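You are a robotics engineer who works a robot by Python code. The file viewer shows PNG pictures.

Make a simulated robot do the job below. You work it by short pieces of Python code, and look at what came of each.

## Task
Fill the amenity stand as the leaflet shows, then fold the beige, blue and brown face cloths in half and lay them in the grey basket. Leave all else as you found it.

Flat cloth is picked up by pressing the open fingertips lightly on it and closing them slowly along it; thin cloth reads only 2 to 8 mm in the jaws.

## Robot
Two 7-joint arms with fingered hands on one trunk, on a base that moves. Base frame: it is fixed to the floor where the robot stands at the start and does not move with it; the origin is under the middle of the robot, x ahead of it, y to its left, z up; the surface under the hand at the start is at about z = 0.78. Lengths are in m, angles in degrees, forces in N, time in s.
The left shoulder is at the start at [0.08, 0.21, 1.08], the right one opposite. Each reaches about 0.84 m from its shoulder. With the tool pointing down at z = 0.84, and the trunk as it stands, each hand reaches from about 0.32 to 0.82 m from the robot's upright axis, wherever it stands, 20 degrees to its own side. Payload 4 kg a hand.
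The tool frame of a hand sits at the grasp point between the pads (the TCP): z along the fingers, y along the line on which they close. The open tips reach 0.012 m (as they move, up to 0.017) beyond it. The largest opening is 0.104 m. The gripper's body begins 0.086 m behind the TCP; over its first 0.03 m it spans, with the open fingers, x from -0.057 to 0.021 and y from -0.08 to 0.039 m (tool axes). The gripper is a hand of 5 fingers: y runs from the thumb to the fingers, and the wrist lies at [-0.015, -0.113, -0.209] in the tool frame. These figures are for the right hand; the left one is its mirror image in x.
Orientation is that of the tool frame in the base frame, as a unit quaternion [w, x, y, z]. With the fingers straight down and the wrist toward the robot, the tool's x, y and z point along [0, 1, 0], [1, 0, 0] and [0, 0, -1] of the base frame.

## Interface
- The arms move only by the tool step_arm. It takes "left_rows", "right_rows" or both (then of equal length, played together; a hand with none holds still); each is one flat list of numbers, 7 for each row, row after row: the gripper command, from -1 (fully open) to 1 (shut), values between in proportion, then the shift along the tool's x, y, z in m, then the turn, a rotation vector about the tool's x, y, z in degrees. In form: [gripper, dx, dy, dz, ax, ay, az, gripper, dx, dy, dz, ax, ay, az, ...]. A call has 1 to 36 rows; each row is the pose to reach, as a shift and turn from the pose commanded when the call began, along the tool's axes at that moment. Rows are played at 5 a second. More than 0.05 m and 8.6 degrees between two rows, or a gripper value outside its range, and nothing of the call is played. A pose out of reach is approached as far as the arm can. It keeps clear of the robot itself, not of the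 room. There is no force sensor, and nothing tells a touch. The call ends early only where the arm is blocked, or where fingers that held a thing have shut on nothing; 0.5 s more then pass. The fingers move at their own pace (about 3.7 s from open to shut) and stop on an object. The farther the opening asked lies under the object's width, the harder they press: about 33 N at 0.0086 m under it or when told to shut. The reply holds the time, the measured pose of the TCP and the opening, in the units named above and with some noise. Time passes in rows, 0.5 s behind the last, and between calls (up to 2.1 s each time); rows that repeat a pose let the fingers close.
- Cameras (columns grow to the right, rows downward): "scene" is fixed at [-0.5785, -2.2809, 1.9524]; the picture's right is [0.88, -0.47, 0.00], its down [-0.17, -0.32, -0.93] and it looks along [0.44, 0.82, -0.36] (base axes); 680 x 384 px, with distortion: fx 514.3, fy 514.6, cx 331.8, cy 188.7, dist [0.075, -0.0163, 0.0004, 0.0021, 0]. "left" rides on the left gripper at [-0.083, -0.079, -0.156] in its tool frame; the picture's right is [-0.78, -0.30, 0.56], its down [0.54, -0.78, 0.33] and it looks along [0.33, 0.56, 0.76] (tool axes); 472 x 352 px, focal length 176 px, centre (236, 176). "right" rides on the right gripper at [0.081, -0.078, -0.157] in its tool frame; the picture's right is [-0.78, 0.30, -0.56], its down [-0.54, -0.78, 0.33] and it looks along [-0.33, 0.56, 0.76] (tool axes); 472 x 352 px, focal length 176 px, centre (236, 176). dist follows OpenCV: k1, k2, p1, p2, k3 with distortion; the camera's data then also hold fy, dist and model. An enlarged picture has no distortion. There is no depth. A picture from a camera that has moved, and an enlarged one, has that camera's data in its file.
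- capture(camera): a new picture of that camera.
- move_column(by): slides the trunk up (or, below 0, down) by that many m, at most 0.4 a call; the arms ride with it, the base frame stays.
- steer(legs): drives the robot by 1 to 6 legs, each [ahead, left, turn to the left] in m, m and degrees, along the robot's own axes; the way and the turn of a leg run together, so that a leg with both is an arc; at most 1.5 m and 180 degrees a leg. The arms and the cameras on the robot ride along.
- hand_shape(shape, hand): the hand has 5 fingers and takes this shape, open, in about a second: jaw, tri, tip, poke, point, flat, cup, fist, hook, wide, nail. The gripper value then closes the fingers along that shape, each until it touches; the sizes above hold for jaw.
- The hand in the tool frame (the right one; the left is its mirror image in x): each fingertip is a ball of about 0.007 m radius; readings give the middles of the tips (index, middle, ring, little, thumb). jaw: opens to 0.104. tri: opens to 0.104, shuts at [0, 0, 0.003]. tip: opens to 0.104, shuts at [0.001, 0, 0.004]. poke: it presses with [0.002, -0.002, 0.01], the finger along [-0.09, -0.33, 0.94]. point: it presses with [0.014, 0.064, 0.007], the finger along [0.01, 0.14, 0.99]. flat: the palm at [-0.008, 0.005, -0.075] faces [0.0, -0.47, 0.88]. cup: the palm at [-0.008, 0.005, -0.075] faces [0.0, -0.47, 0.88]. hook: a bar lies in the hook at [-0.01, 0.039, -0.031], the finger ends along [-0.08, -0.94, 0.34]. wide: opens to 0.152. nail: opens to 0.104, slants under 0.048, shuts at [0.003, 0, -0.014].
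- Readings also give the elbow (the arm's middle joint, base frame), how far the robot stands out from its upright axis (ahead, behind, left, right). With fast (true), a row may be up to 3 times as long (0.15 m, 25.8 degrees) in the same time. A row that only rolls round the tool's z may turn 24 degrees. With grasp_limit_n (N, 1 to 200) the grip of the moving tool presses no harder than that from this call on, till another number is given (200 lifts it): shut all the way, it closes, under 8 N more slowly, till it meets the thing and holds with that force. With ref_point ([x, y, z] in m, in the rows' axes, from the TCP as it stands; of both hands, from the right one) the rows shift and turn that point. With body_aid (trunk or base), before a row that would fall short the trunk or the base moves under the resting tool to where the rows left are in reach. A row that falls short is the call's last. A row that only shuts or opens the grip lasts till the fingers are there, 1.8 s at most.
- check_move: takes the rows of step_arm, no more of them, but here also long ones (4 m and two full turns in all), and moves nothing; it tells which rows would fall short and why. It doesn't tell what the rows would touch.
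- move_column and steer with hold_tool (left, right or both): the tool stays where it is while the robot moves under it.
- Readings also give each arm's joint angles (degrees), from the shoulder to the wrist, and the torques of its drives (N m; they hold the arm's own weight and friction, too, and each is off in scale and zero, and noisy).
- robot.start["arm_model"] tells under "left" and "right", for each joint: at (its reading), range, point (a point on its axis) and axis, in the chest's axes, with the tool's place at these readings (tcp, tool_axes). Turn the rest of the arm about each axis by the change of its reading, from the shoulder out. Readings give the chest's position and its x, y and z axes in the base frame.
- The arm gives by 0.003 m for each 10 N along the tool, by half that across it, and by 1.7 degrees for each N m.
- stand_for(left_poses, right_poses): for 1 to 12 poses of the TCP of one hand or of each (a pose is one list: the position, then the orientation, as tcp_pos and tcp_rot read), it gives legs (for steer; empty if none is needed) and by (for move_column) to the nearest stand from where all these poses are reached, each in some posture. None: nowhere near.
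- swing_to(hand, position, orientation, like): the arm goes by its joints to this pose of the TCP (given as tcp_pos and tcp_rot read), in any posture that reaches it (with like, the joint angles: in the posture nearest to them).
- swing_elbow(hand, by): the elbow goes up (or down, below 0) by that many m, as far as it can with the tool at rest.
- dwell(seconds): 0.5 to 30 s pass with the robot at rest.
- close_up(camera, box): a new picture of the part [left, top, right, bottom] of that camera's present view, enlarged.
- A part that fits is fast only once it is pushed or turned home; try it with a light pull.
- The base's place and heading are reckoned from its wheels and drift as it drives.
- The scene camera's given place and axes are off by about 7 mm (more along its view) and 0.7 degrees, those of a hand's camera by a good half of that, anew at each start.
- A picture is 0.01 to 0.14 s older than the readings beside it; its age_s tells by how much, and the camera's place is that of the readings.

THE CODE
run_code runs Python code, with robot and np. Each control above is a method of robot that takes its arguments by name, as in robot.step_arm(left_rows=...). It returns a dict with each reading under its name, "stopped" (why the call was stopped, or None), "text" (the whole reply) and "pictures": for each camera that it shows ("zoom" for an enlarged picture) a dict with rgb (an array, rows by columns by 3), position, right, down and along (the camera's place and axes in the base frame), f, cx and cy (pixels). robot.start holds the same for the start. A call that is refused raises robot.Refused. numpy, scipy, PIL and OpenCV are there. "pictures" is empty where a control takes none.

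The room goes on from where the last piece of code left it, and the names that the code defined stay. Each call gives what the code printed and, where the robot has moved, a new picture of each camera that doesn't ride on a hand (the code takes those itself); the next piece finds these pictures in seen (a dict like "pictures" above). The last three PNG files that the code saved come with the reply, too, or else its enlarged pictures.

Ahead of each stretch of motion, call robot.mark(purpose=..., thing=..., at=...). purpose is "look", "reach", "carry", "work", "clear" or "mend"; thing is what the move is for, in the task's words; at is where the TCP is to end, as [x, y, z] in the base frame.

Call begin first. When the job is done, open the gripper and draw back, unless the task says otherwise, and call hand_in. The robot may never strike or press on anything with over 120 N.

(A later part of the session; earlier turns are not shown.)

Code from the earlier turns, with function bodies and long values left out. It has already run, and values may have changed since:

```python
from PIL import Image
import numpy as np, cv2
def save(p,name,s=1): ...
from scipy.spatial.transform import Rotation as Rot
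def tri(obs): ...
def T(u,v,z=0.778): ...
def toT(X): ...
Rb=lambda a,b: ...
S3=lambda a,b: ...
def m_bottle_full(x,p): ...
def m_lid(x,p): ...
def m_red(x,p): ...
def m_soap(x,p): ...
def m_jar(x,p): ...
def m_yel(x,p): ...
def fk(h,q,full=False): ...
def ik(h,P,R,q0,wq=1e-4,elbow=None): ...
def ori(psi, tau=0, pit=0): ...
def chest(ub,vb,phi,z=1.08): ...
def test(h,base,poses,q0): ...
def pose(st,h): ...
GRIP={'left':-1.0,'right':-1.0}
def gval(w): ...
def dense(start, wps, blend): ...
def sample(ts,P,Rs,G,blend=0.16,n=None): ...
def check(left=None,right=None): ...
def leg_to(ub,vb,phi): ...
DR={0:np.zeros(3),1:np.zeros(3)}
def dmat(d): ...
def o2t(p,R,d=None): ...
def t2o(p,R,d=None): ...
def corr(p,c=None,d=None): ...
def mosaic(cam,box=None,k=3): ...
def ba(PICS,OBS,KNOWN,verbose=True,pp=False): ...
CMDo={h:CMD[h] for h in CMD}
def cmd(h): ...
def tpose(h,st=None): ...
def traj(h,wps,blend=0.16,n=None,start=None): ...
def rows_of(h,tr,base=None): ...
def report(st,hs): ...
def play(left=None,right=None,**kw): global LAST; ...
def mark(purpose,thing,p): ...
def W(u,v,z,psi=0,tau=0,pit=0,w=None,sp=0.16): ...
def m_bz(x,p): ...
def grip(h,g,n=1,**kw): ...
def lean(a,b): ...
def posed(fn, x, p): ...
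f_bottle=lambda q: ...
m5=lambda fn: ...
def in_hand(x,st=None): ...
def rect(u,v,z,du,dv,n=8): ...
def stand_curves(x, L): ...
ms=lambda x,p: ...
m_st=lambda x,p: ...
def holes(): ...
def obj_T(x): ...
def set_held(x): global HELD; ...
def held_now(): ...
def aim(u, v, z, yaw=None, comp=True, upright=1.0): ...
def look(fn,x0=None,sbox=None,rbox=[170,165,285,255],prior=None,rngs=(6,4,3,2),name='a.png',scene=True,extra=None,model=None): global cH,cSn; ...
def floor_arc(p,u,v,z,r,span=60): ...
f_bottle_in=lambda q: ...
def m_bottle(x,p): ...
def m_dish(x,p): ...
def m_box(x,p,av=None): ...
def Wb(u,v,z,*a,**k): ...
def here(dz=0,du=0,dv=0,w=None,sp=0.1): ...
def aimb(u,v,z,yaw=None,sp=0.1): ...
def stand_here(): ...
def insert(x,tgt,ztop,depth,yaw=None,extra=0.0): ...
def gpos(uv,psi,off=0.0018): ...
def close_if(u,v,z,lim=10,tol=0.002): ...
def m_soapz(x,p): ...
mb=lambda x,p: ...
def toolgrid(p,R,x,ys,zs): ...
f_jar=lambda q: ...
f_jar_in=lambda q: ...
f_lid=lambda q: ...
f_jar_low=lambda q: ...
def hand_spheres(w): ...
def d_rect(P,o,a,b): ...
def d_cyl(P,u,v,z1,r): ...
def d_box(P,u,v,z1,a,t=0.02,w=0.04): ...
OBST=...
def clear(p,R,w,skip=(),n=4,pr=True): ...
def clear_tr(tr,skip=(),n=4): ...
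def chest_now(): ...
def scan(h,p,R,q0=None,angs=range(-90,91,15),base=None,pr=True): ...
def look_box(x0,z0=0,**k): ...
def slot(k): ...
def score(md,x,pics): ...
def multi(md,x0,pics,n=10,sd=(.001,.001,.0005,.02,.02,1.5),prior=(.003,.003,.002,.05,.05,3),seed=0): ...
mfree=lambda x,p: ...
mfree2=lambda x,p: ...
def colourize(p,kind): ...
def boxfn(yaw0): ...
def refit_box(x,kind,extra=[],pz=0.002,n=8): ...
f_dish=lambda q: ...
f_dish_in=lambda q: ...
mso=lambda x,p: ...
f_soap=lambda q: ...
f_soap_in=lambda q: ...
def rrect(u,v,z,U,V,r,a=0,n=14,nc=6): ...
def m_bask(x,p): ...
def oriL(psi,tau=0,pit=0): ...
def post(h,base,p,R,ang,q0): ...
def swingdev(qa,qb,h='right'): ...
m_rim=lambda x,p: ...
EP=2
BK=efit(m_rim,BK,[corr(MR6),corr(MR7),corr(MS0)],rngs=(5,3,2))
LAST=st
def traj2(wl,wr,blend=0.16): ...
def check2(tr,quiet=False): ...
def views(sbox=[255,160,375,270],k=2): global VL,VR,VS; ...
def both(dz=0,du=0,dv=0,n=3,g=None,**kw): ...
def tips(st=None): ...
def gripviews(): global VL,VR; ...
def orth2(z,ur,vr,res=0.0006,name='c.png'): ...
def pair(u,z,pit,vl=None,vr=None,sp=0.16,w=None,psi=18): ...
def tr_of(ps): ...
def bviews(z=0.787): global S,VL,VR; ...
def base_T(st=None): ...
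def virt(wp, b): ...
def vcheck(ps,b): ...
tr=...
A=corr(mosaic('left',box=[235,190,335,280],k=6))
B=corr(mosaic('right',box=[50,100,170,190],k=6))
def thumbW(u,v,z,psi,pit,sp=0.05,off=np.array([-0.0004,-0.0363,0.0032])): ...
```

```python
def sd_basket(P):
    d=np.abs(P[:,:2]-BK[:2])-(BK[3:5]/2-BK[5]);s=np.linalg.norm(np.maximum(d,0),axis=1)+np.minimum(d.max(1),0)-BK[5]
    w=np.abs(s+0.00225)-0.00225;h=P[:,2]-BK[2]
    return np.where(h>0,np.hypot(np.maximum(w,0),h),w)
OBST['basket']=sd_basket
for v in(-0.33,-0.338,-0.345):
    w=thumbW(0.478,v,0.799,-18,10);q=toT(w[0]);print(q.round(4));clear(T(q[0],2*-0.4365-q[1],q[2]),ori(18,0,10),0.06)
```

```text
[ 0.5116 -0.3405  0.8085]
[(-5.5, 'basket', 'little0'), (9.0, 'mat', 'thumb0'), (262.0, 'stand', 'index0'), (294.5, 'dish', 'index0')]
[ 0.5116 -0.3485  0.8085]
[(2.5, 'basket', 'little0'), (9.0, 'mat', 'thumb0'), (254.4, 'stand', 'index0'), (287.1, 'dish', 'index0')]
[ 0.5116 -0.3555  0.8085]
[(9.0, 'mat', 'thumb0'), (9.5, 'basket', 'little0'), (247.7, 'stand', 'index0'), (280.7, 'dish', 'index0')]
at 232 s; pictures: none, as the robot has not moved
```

```python
mark('work','beige face cloth',thumbW(0.460,-0.347,0.7995,-18,10)[0])
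wp=[thumbW(0.480,-0.343,0.85,-18,8,sp=0.14),thumbW(0.482,-0.345,0.7995,-18,10,sp=0.08)]
st=play(left=traj('left',wp));tips()
st=play(left=traj('left',[thumbW(0.460,-0.348,0.7995,-18,10,sp=0.03)]));tips();bviews(0.792)
```

```text
left t 234.8 tcpT [ 0.5152 -0.3547  0.81  ] err mm [-0.4  0.8  1. ] deg [0.32 0.22 0.1 ] w 0.0607 q [7.9, 59.7, -88.4, 72.3, 18.7, -55.5, 64.5] elbowT [ 0.28 -0.01  1.03]
left [[0.5471, -0.3742, 0.8122], [0.5526, -0.357, 0.8131], [0.4798, -0.3413, 0.8013]] [-1.69, 10.97, 5.15, 3.38, -0.43, 0.4, 0.19]
right [[0.5227, -0.481, 0.9225], [0.528, -0.498, 0.9218], [0.4546, -0.5128, 0.92]] [0.16, 10.36, 4.11, 3.27, -0.2, 1.25, -0.05]
left t 236.6 tcpT [ 0.4933 -0.3576  0.8095] err mm [-0.3  0.9  0.5] deg [-0.09  0.24  0.1 ] w 0.0605 q [8.9, 57.7, -89.2, 76.9, 15.3, -58.5, 66.8] elbowT [ 0.27 -0.01  1.02]
left [[0.5251, -0.3772, 0.812], [0.5306, -0.3599, 0.8128], [0.4582, -0.3454, 0.7993]] [-1.89, 9.47, 4.72, 3.51, -0.27, 0.29, 0.19]
right [[0.5227, -0.481, 0.9225], [0.528, -0.498, 0.9218], [0.4546, -0.5128, 0.92]] [0.05, 10.47, 3.92, 3.14, -0.25, 1.24, -0.07]
at 237 s; pictures: scene, a.png, b.png, c.png
```

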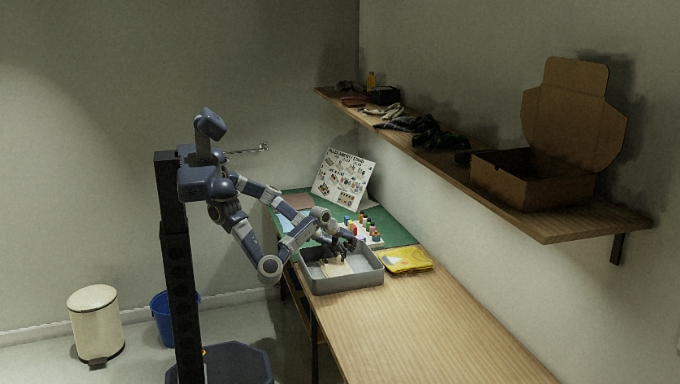

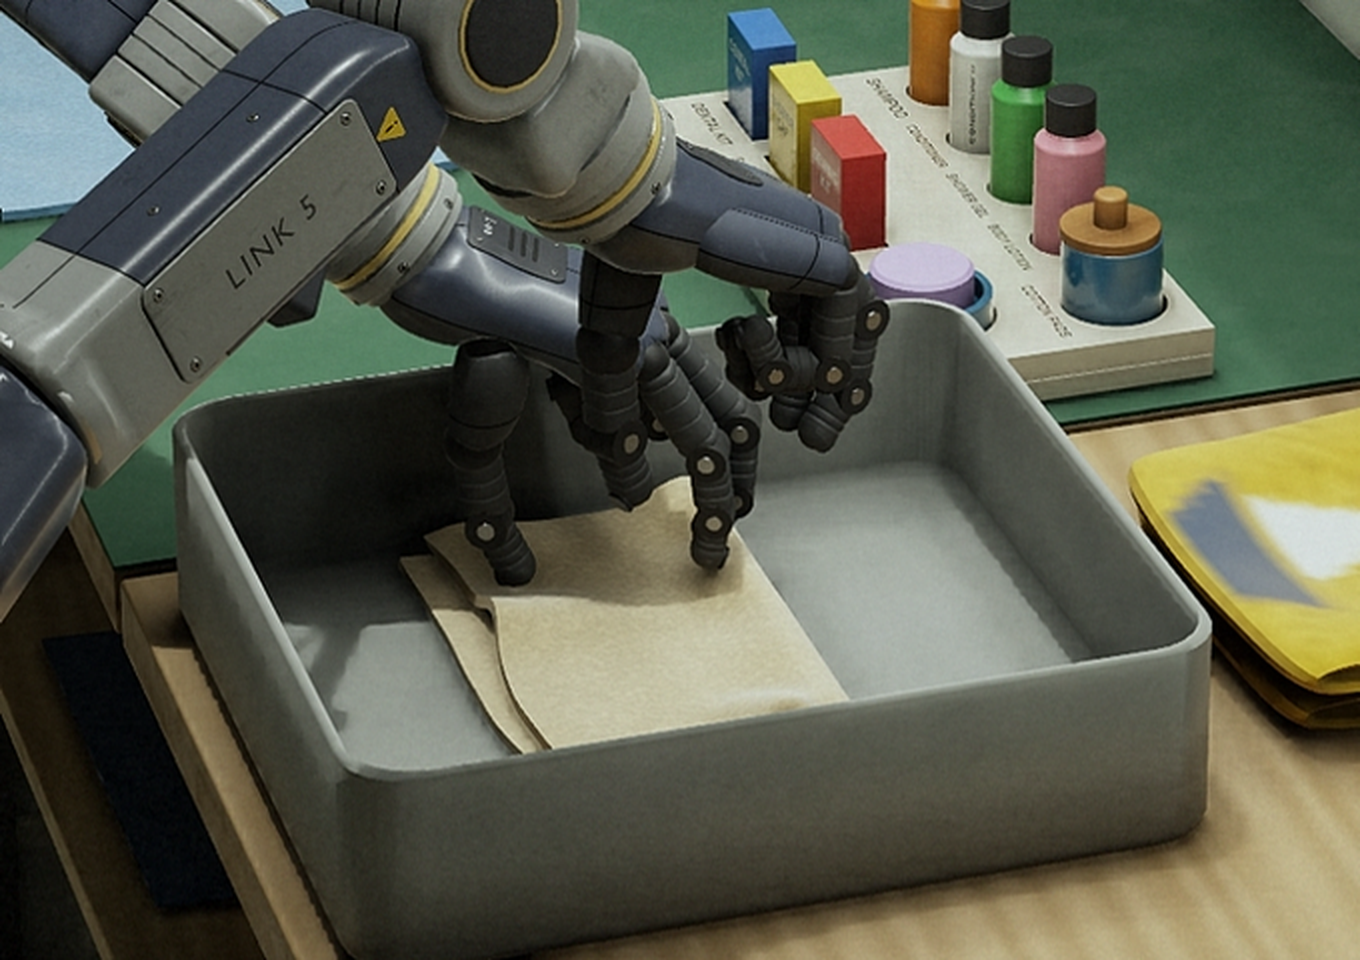

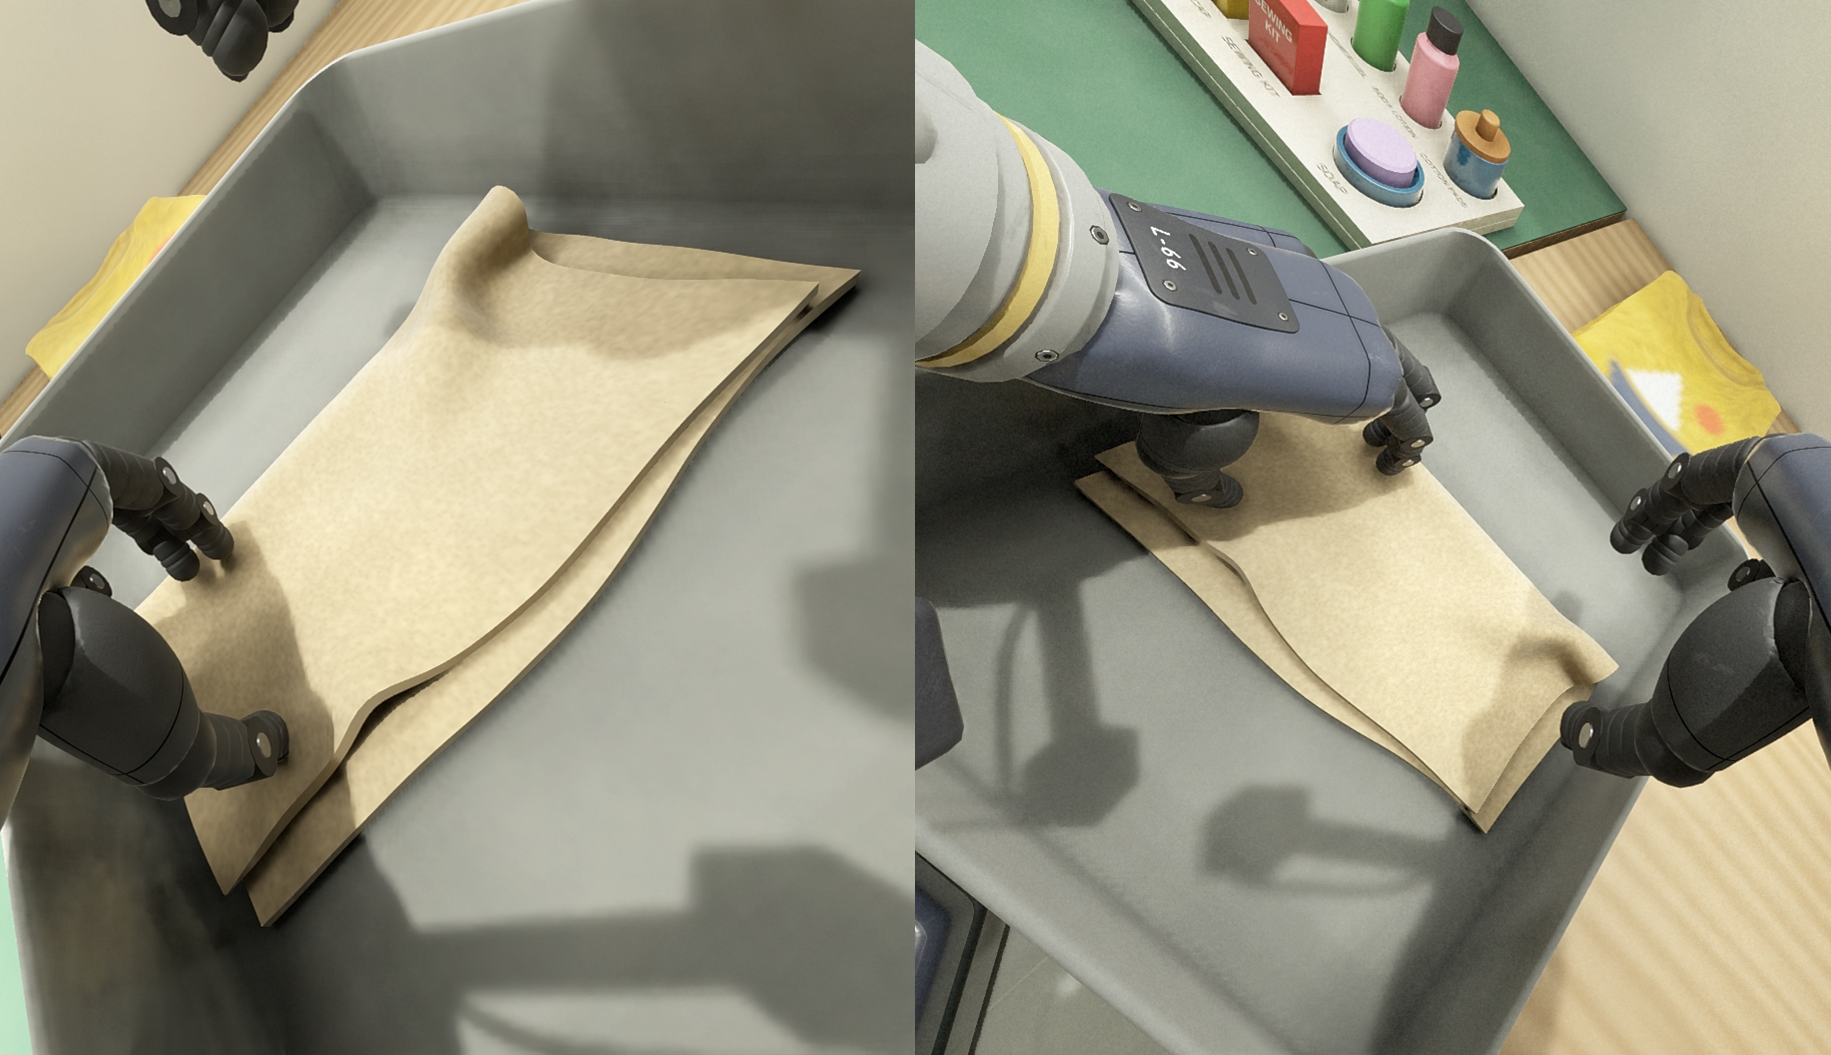

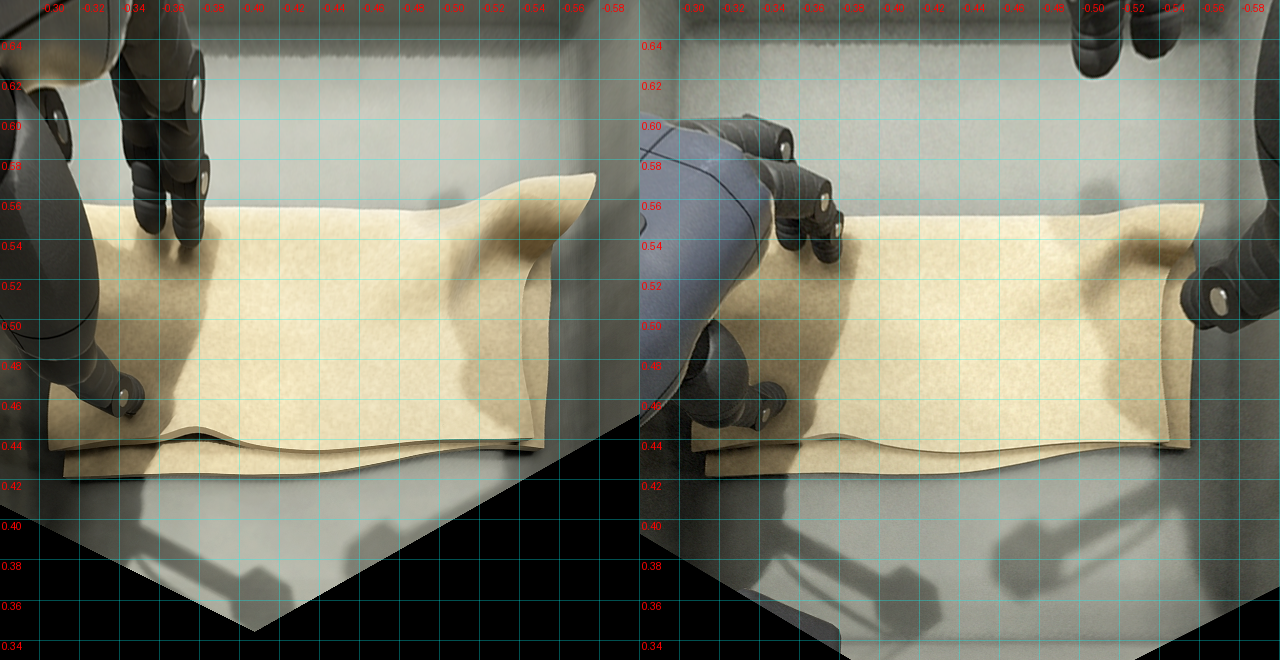

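```python
mark('reach','blue face cloth',T(0.469,0.0775,0.875))
wl=[W(0.494,-0.355,0.87,-18,0,8,sp=0.12),W(0.47,-0.27,0.925,-18,0,3,sp=0.2),W(0.435,0.02,0.915,-18,0,1,sp=0.2),W(0.424,0.1175,0.875,-18,0,0,sp=0.2)]
wr=[W(0.49,-0.504,0.925,18,0,2,sp=0.12),W(0.47,-0.44,0.925,18,0,2,sp=0.2),W(0.435,-0.147,0.915,18,0,1,sp=0.2),W(0.424,-0.0495,0.875,18,0,0,sp=0.2)]
tr=traj2(wl,wr);print(len(tr['left']))
if check2(tr):
    st=play(**tr)
    if not st['stopped']:
        leg=leg_to(-0.02,-0.15,0);print(leg)
        st=robot.steer(legs=[leg]);LAST=st
        for h in('left','right'):CMDo[h]=pose(st,h)
        EP+=1;DR[EP]=DR[EP-1].copy();report(st,{});print(st['stopped'],base_T())
        VL=corr(mosaic('left',k=3));VR=corr(mosaic('right',k=3))
        hh=min(VL['rgb'].shape[0],VR['rgb'].shape[0]);Image.fromarray(np.hstack([VL['rgb'][:hh,400:],VR['rgb'][:hh,:1016]])).save('b.png')
        orth2(0.785,(0.31,0.80),(-0.05,0.33),res=0.0005)
        for h in('left','right'):print(h,toT(tpose(h)[0]))
```

```text
19
['every row is in reach']
left t 241.6 tcpT [0.4237 0.1174 0.8748] err mm [-0.3 -0.1 -0.2] deg [0.1  0.06 0.11] w 0.061 q [86.1, 66.7, -87.1, 91.9, 75.8, -57.4, -15.5] elbowT [0.02 0.21 1.06]
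right t 241.6 tcpT [ 0.4245 -0.049   0.8754] err mm [0.5 0.5 0.4] deg [-0.32 -0.02  0.21] w 0.0581 q [-24.5, 64.9, -67.0, 60.3, 24.3, -76.6, 61.8] elbowT [ 0.27 -0.39  1.04]
[0.043006429212224, 0.1216181678179519, 0.5]
None (np.float64(-0.016148912145072854), np.float64(-0.158118757063204), np.float64(-0.20970030160009542))
left [0.4639 0.2381 0.875 ]
right [0.4664 0.0713 0.8755]
at 244 s; pictures: scene, c.png
```

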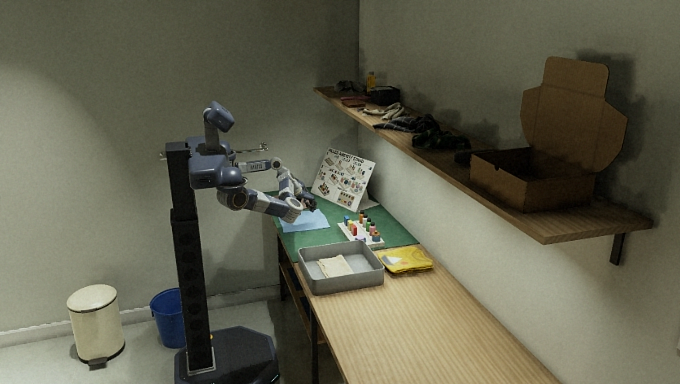

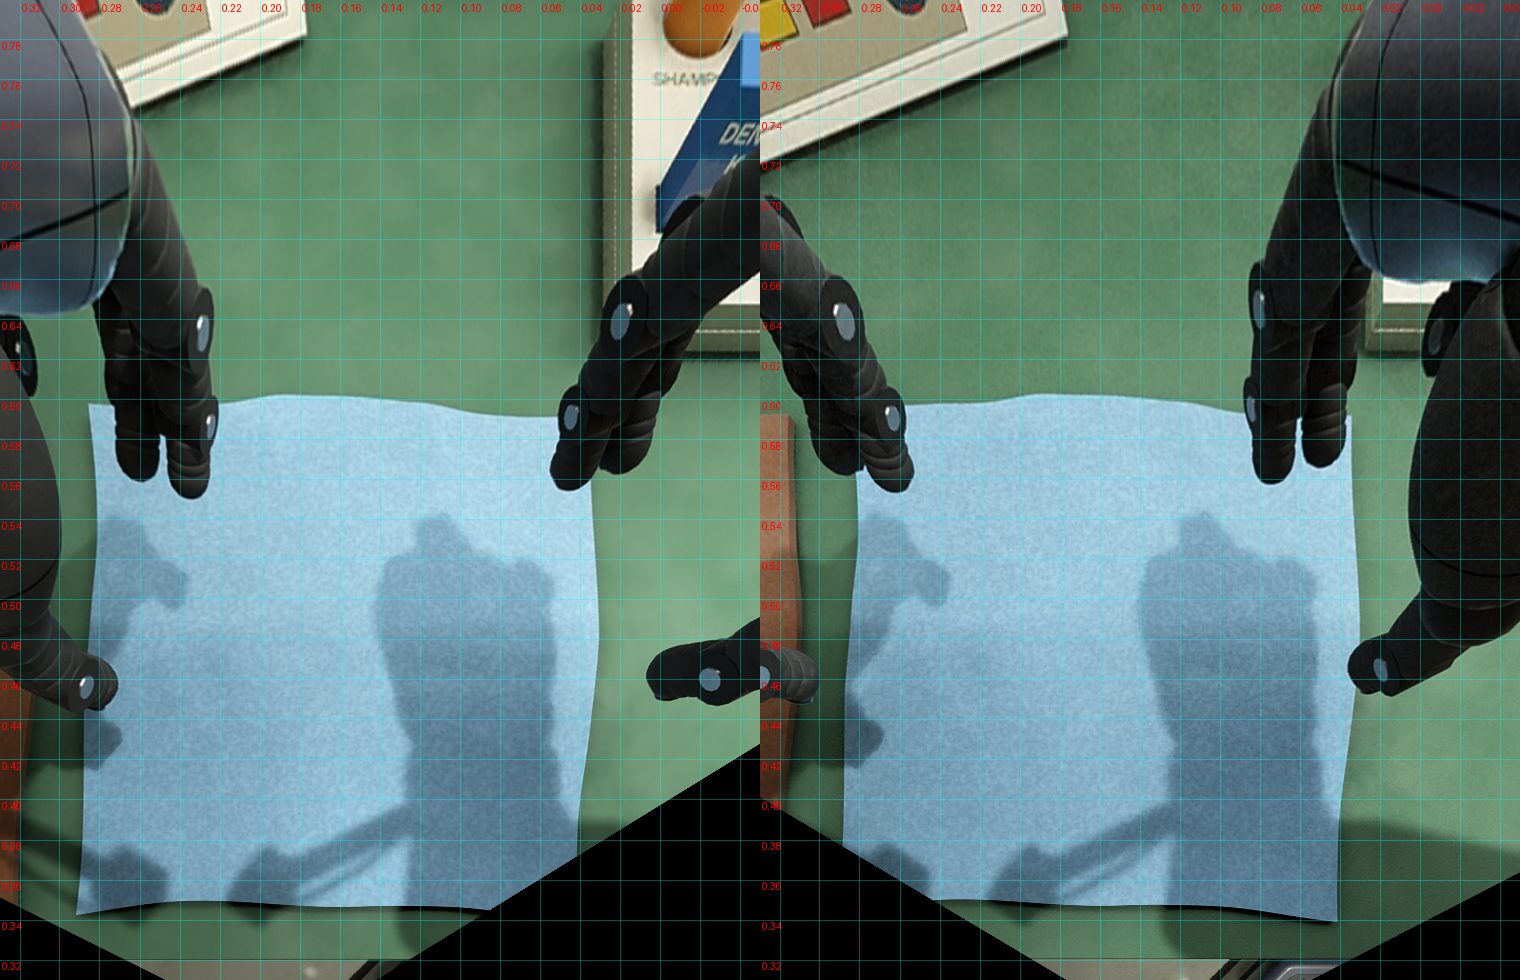

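```python
mark('reach','blue face cloth',T(0.468,0.075,0.7942))
tr=traj2([W(0.4735,0.242,0.82,-18,0,0.5,sp=0.12),W(0.474,0.242,0.7942,-18,0,0.5,sp=0.06)],[W(0.468,0.075,0.82,18,0,0.5,sp=0.12),W(0.468,0.075,0.7942,18,0,0.5,sp=0.06)])
st=play(**tr);tips();print(st['left_fingertips'],st['right_fingertips']);gripviews()
```

```text
left t 245.6 tcpT [0.4741 0.2417 0.7951] err mm [ 0.1 -0.3  0.9] deg [ 0.09  0.03 -0.3 ] w 0.061 q [84.4, 58.3, -91.7, 82.5, 72.5, -49.2, -23.2] elbowT [0.07 0.31 1.02]
right t 245.6 tcpT [0.4677 0.0753 0.795 ] err mm [-0.3  0.3  0.8] deg [ 0.09  0.06 -0.44] w 0.0583 q [-27.4, 58.6, -68.5, 51.2, 19.5, -65.8, 64.3] elbowT [ 0.3  -0.26  1.02]
left [[0.5056, 0.2223, 0.7916], [0.5115, 0.2396, 0.7923], [0.4369, 0.2533, 0.7912]] [-1.88, 8.46, 5.28, 3.28, 0.32, 0.77, 0.27]
right [[0.4999, 0.0959, 0.7917], [0.5054, 0.079, 0.791], [0.4321, 0.0635, 0.7914]] [-0.12, 14.58, 2.63, 2.73, -0.6, 0.69, -0.13]
[[-0.0089, 0.0359, 0.0038], [0.0094, 0.0362, 0.0031], [0.025, -0.0063, -0.0559], [0.0354, -0.0079, -0.0616], [-0.0002, -0.039, 0.0036]] [[0.0094, 0.0371, 0.0036], [-0.0084, 0.0369, 0.0043], [-0.0251, -0.0074, -0.0558], [-0.0367, -0.0087, -0.0623], [0.0001, -0.0375, 0.0033]]
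at 246 s; pictures: scene, a.png, b.png
```

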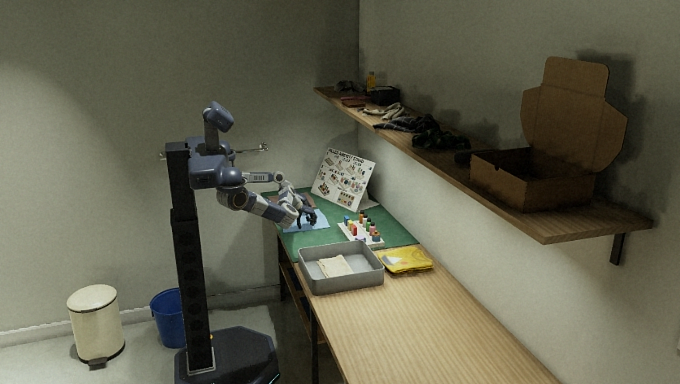

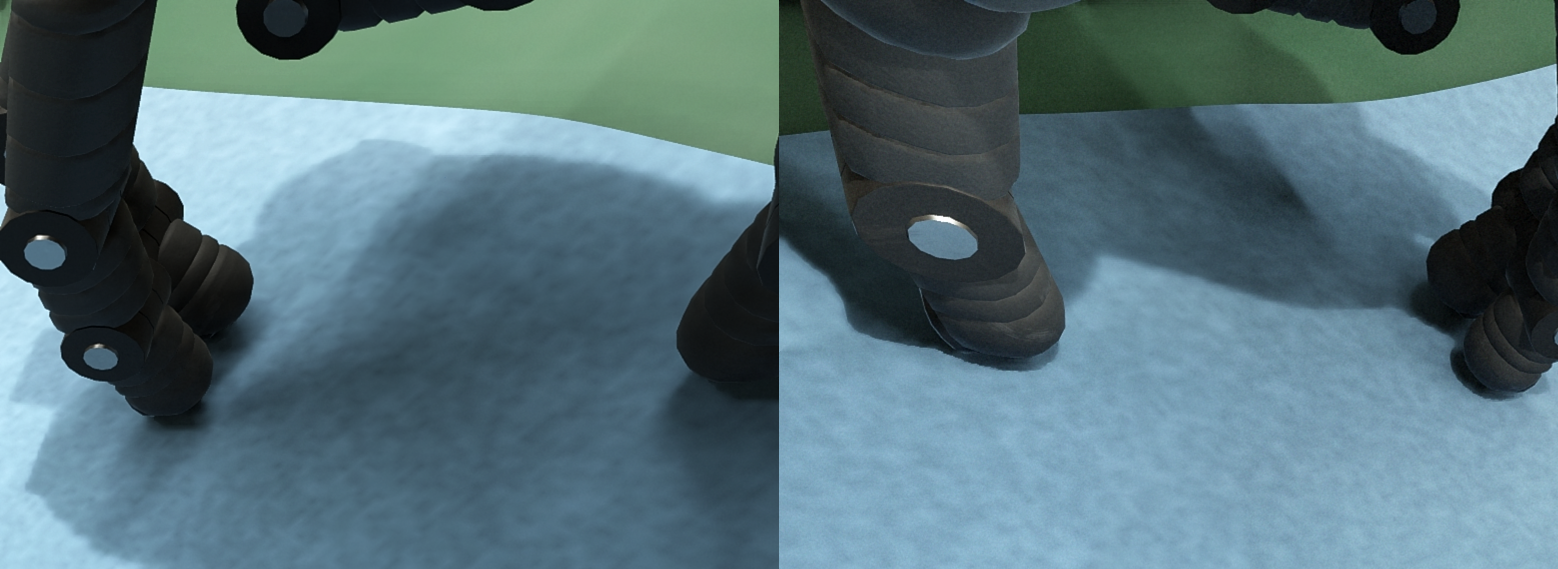

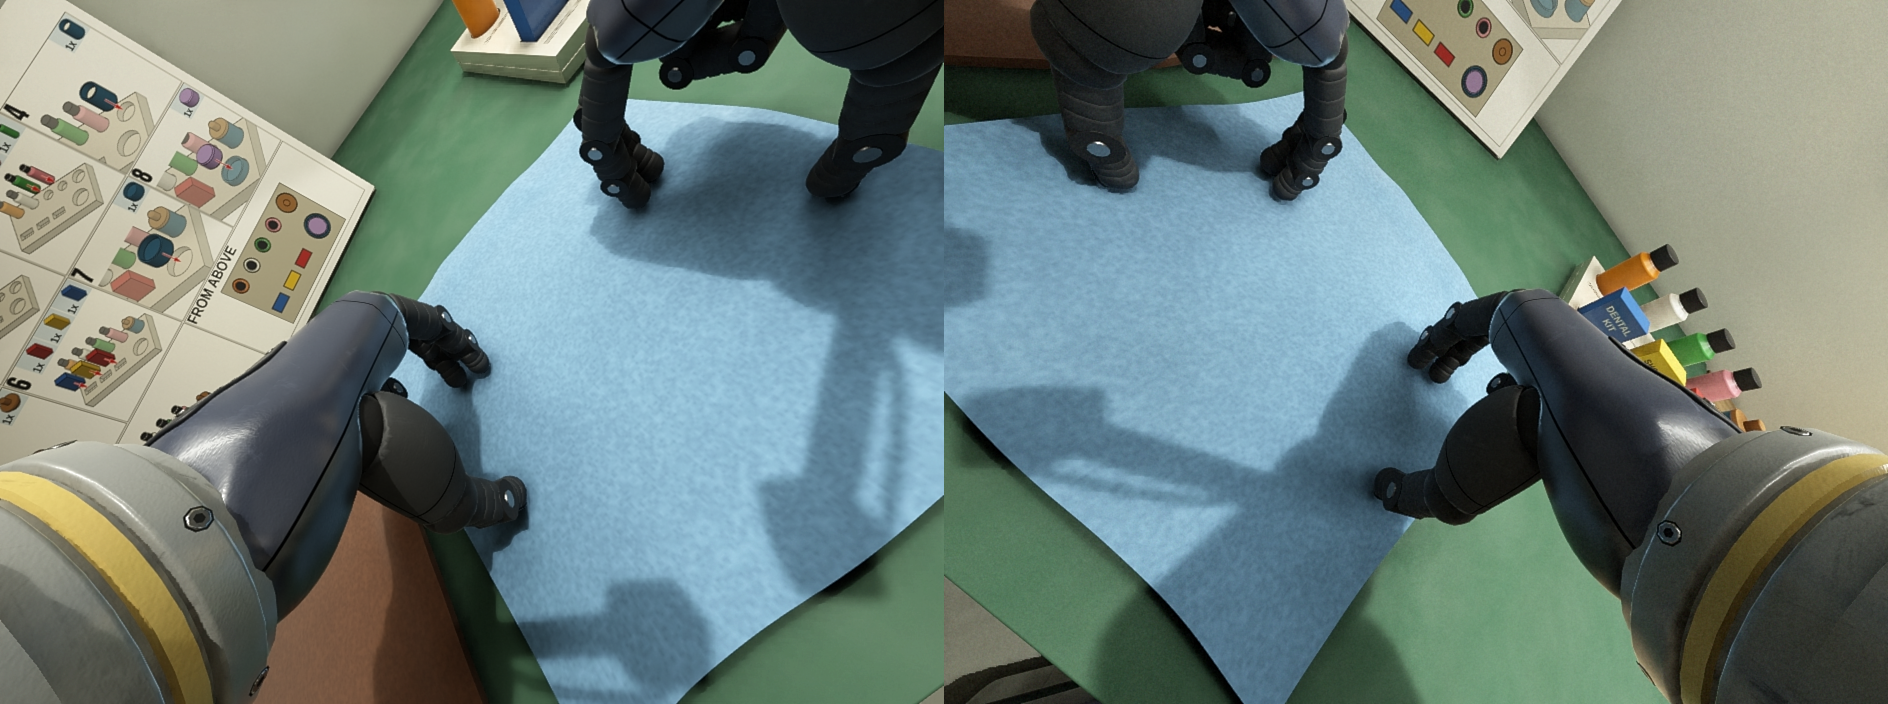

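```python
mark('work','blue face cloth',T(0.492,0.075,0.7935))
def gather(uL,vL,uR,vR,psi0=0,z=0.7933,d=0.024,n=9,lim=12):
    tr={};e=Rot.from_euler('z',psi0,degrees=True).as_matrix()@np.array([1.,0,0])
    for h,u,v,ps in(('left',uL,vL,psi0-18),('right',uR,vR,psi0+18)):
        t=[(T(u,v,z),ori(ps,0,-1.5),GRIP[h])]
        for i in range(1,n+1):
            s=i/n;t.append((T(u+e[0]*d*s,v+e[1]*d*s,z+0.0005*s),ori(ps,0,-1.5),1.0))
        t.append(t[-1]);tr[h]=t
    return play(**tr,grasp_limit_n=lim)
st=gather(0.474,0.242,0.468,0.075);tips();print(st['left_fingertips'],st['right_fingertips']);gripviews();orth2(0.786,(0.32,0.64),(-0.01,0.33))
```

```text
left t 248.3 tcpT [0.4995 0.2408 0.7955] err mm [ 1.5 -1.2  1.7] deg [-0.46 -0.19  0.11] w 0.0 q [77.6, 59.8, -89.0, 76.8, 73.7, -50.2, -23.0] elbowT [0.1  0.31 1.03]
right t 248.3 tcpT [0.4927 0.075  0.7949] err mm [ 0.7 -0.   1.1] deg [-0.13  0.16  0.21] w 0.0 q [-29.3, 61.1, -65.8, 43.4, 23.1, -62.9, 59.5] elbowT [ 0.3  -0.25  1.03]
left [[0.4974, 0.2321, 0.7918], [0.5082, 0.2475, 0.7904], [0.4903, 0.2436, 0.7918]] [0.1, 9.07, 3.97, 2.24, -0.27, -0.07, 0.17]
right [[0.492, 0.0839, 0.7911], [0.4991, 0.0683, 0.7899], [0.4853, 0.0722, 0.7906]] [-0.04, 13.46, 1.59, 2.62, -0.27, 0.17, -0.17]
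[[-0.0089, 0.0007, 0.0037], [0.0091, 0.0062, 0.005], [0.025, -0.0063, -0.0559], [0.0354, -0.0079, -0.0616], [-0.0002, -0.0096, 0.0039]] [[0.0087, 0.0022, 0.0038], [-0.0083, 0.0042, 0.0049], [-0.0251, -0.0074, -0.0558], [-0.0367, -0.0087, -0.0623], [-0.0004, -0.0078, 0.0045]]
at 248 s; pictures: scene, a.png, b.png, c.png
```

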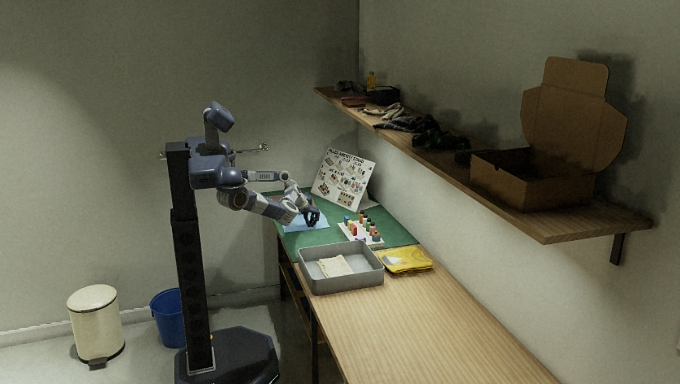

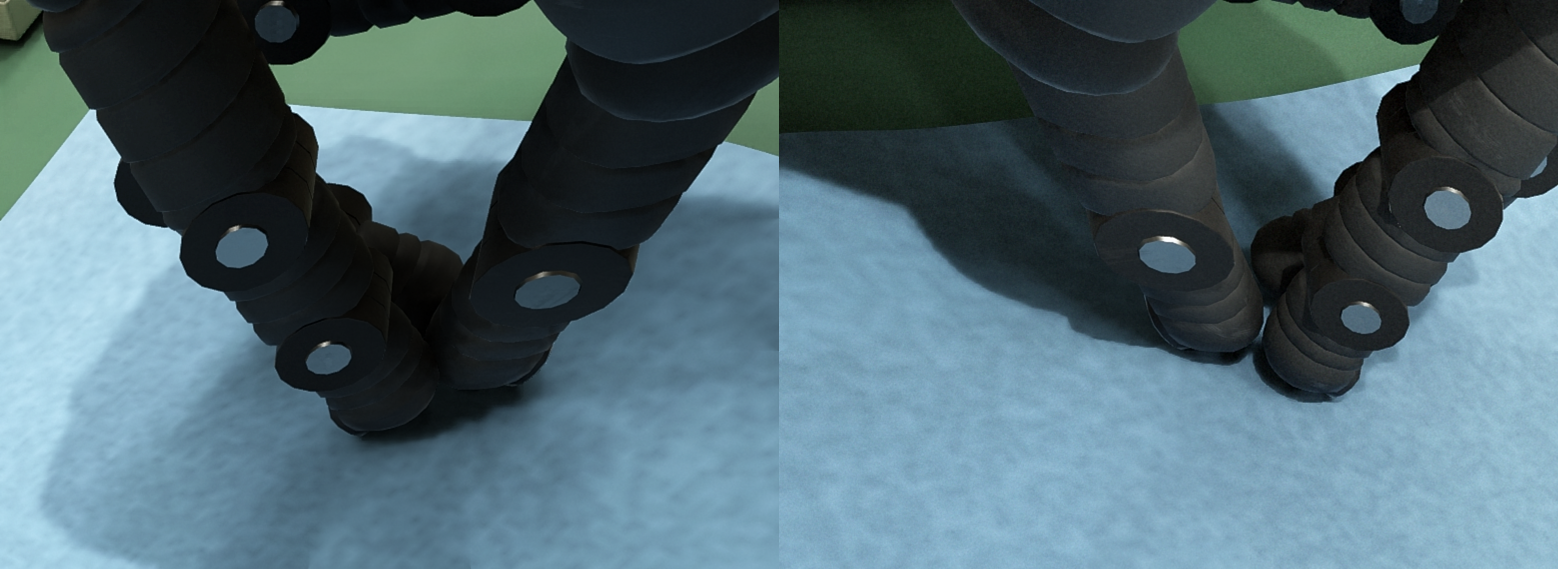

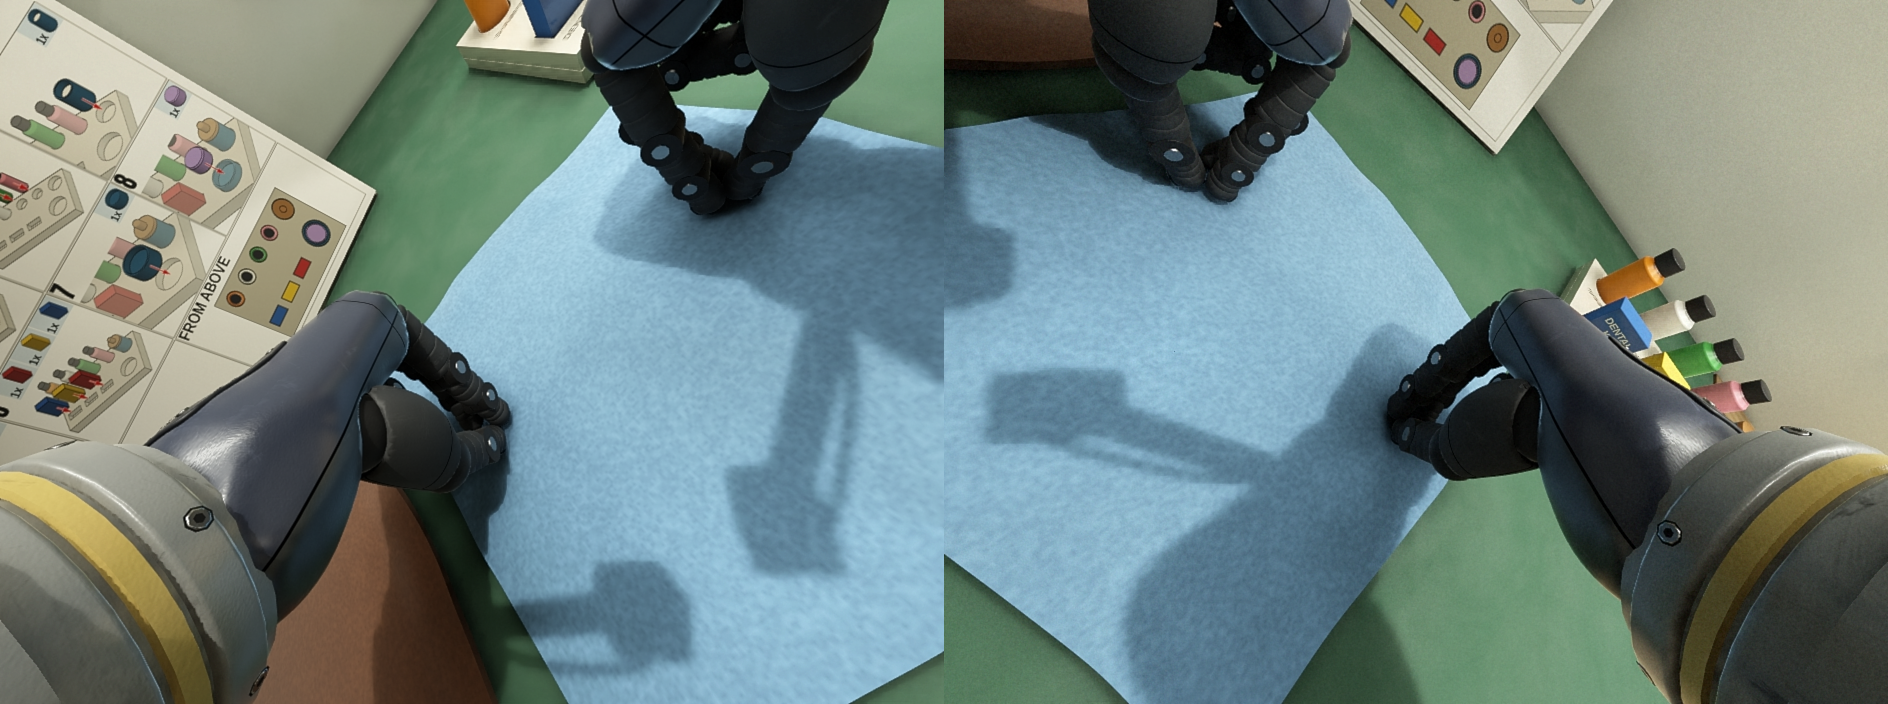

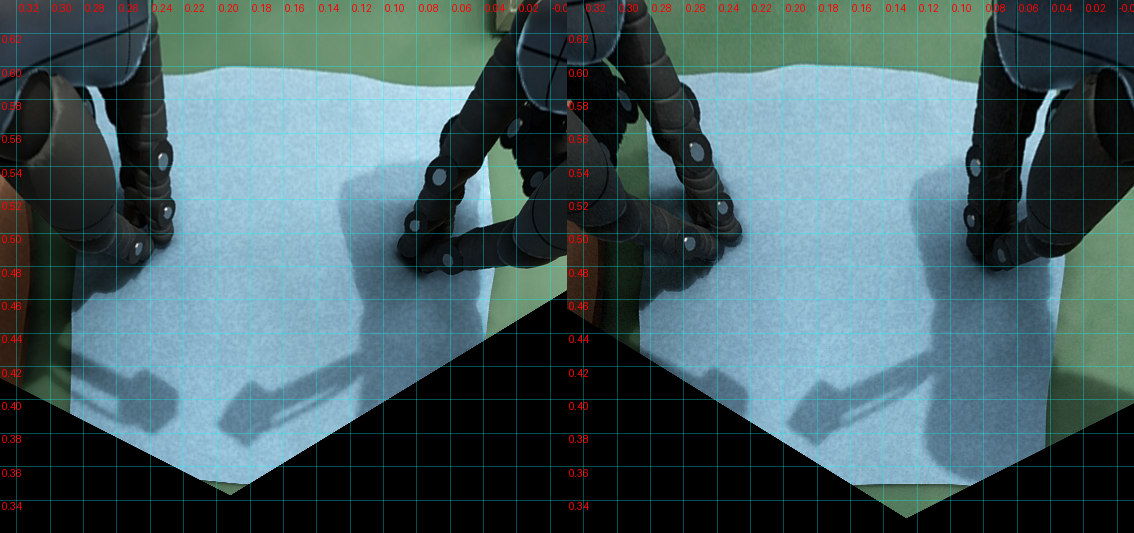

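```python
mark('mend','blue face cloth',T(0.468,0.075,0.7915))
tr={}
for h,u,v,ps,pit in(('left',0.475,0.242,-18,-0.3),('right',0.468,0.075,18,0.0)):
    q=toT(cmd(h)[0]);t=[(T(q[0],q[1],0.7985),ori(ps,0,-1),1.0)]
    for i in range(1,11):
        s=(1-np.cos(np.pi*i/10))/2;t.append((T(q[0]+(u-q[0])*s,v,0.800),ori(ps,0,pit),gval(0.06)))
    for z in(0.7975,0.794,0.7915):t.append((T(u,v,z),ori(ps,0,pit),gval(0.06)))
    tr[h]=t
st=play(**tr,grasp_limit_n=25);tips();print(st['left_fingertips'],st['right_fingertips']);gripviews()
```

```text
left t 251.7 tcpT [0.4753 0.2422 0.7943] err mm [0.3 0.2 2.8] deg [-0.4  -0.06 -0.05] w 0.0605 q [83.6, 58.4, -91.4, 81.4, 73.2, -49.5, -24.1] elbowT [0.07 0.31 1.02]
right t 251.7 tcpT [0.468  0.0755 0.7944] err mm [0.  0.5 2.9] deg [-0.09  0.08  0.21] w 0.0594 q [-27.8, 59.1, -69.1, 50.2, 20.4, -65.6, 64.9] elbowT [ 0.3  -0.26  1.02]
left [[0.5076, 0.2228, 0.7911], [0.5138, 0.2393, 0.7904], [0.4385, 0.2543, 0.7913]] [-1.2, 7.24, 3.89, 2.56, 0.07, 0.26, 0.15]
right [[0.5005, 0.0952, 0.7906], [0.5067, 0.0785, 0.7901], [0.4321, 0.0642, 0.7922]] [-0.23, 12.97, 2.2, 2.11, -0.22, 0.73, -0.09]
[[-0.0085, 0.0367, 0.0033], [0.0091, 0.0375, 0.004], [0.025, -0.0063, -0.0559], [0.0354, -0.0079, -0.0616], [0.0001, -0.0387, 0.0029]] [[0.0088, 0.0369, 0.0039], [-0.009, 0.0377, 0.0043], [-0.0251, -0.0074, -0.0558], [-0.0367, -0.0087, -0.0623], [0.0002, -0.0377, 0.0021]]
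at 252 s; pictures: scene, a.png, b.png
```

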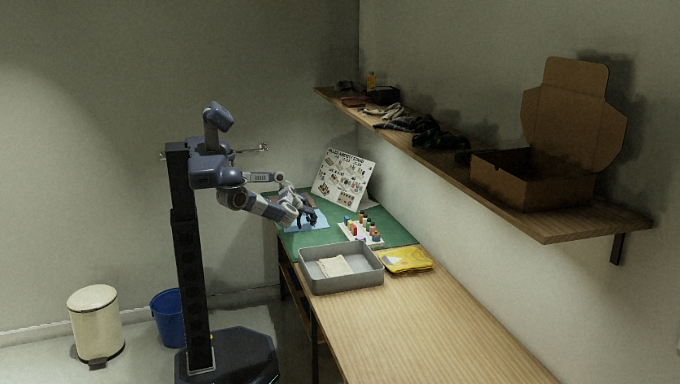

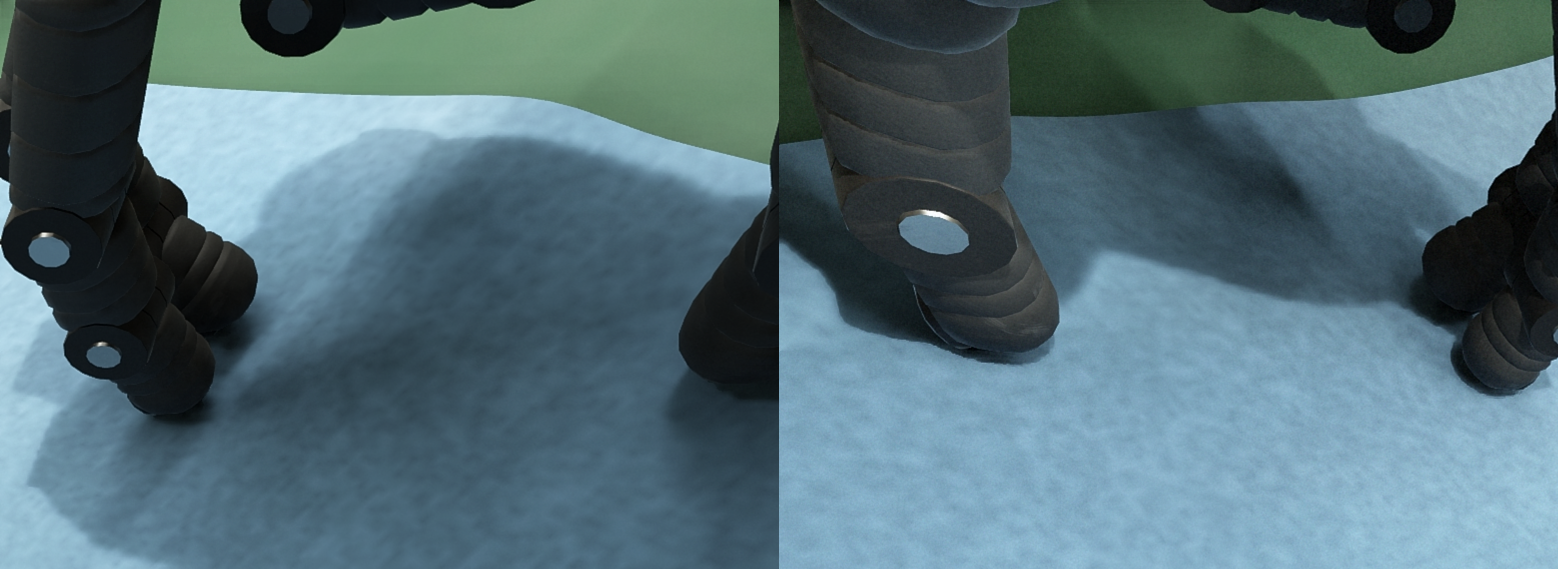

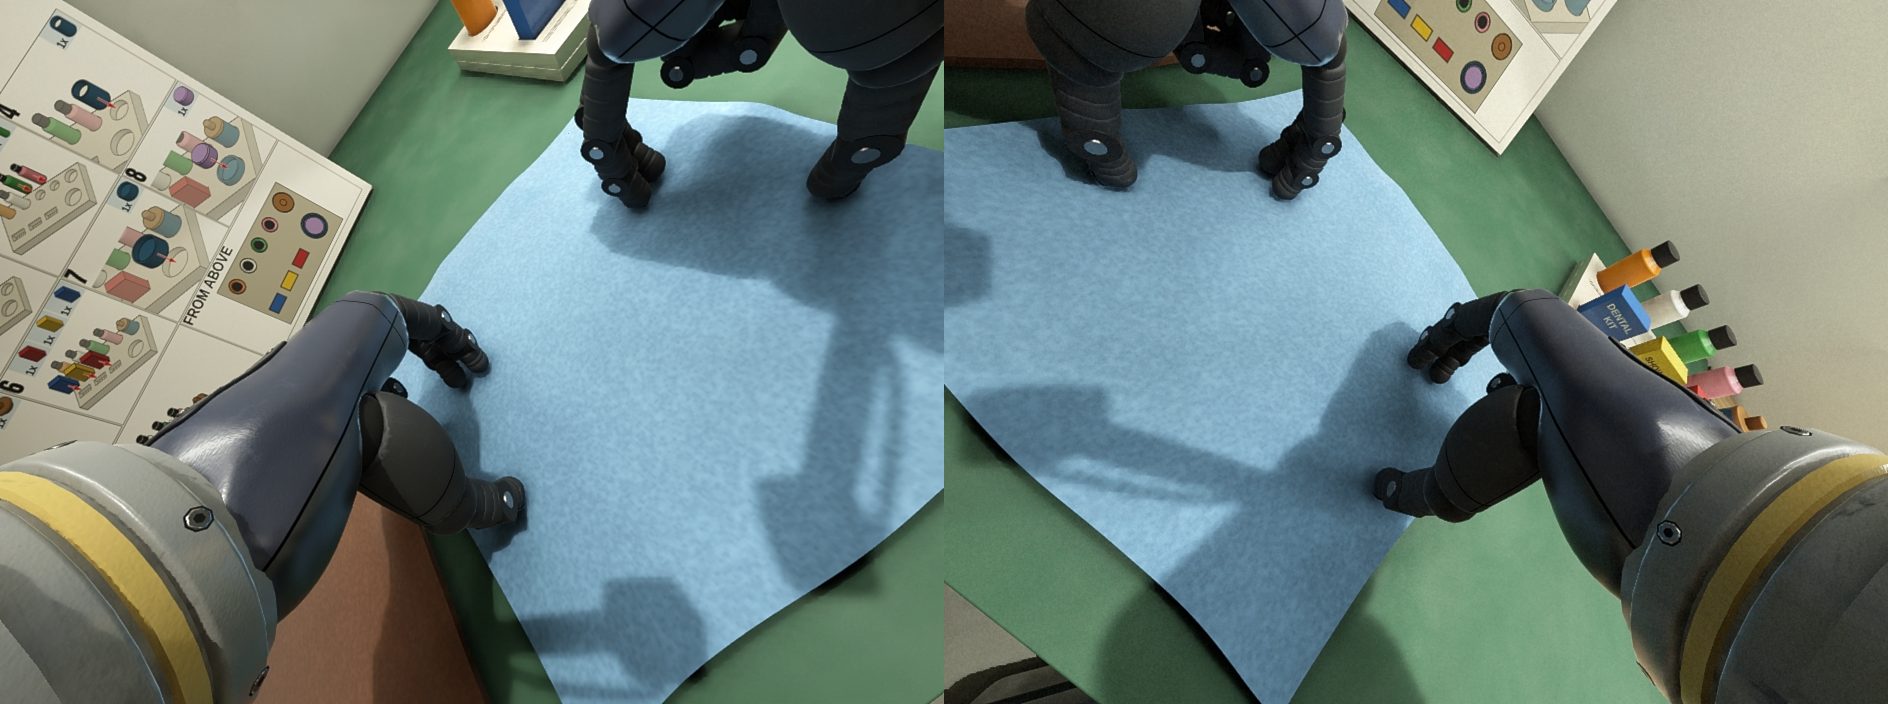

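```python
mark('work','blue face cloth',T(0.490,0.075,0.7925))
def gather(uL,vL,uR,vR,pits,psi0=0,z=0.7915,z1=0.7928,d=0.022,n=9,lim=25):
    tr={};e=Rot.from_euler('z',psi0,degrees=True).as_matrix()@np.array([1.,0,0])
    for h,u,v,ps,pit in(('left',uL,vL,psi0-18,pits[0]),('right',uR,vR,psi0+18,pits[1])):
        t=[]
        for i in range(1,n+1):
            s=i/n;t.append((T(u+e[0]*d*s,v+e[1]*d*s,z+(z1-z)*s**3),ori(ps,0,pit),1.0))
        t+=[t[-1]];tr[h]=t
    return play(**tr,grasp_limit_n=lim)
st=gather(0.475,0.242,0.468,0.075,(0.4,0.8));tips();print(st['left_fingertips'],st['right_fingertips']);gripviews();orth2(0.786,(0.32,0.64),(-0.01,0.33))
```

```text
left t 254.2 tcpT [0.4981 0.2406 0.7951] err mm [ 1.1 -1.4  2.3] deg [-0.15 -0.19  0.11] w 0.0252 q [79.0, 58.8, -89.1, 77.4, 73.9, -49.1, -24.3] elbowT [0.09 0.31 1.02]
right t 254.2 tcpT [0.4909 0.0755 0.7953] err mm [0.9 0.5 2.5] deg [-0.11  0.35  0.21] w 0.0236 q [-28.2, 60.3, -68.0, 46.0, 20.9, -62.3, 62.7] elbowT [ 0.3  -0.26  1.02]
left [[0.5029, 0.2294, 0.7896], [0.5082, 0.2461, 0.791], [0.46, 0.2513, 0.7921]] [-0.16, 8.18, 3.87, 2.02, -0.23, 0.09, 0.07]
right [[0.4949, 0.0878, 0.7902], [0.4979, 0.0704, 0.7901], [0.4516, 0.0641, 0.7919]] [-0.26, 12.5, 1.55, 2.66, -0.18, 0.22, -0.07]
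[[-0.0091, 0.0079, 0.0056], [0.0084, 0.0078, 0.0041], [0.025, -0.0063, -0.0559], [0.0354, -0.0079, -0.0616], [-0.0017, -0.0396, 0.0026]] [[0.0104, 0.0075, 0.0053], [-0.007, 0.005, 0.0052], [-0.0251, -0.0074, -0.0558], [-0.0367, -0.0087, -0.0623], [0.0011, -0.041, 0.0028]]
at 255 s; pictures: scene, a.png, b.png, c.png
```

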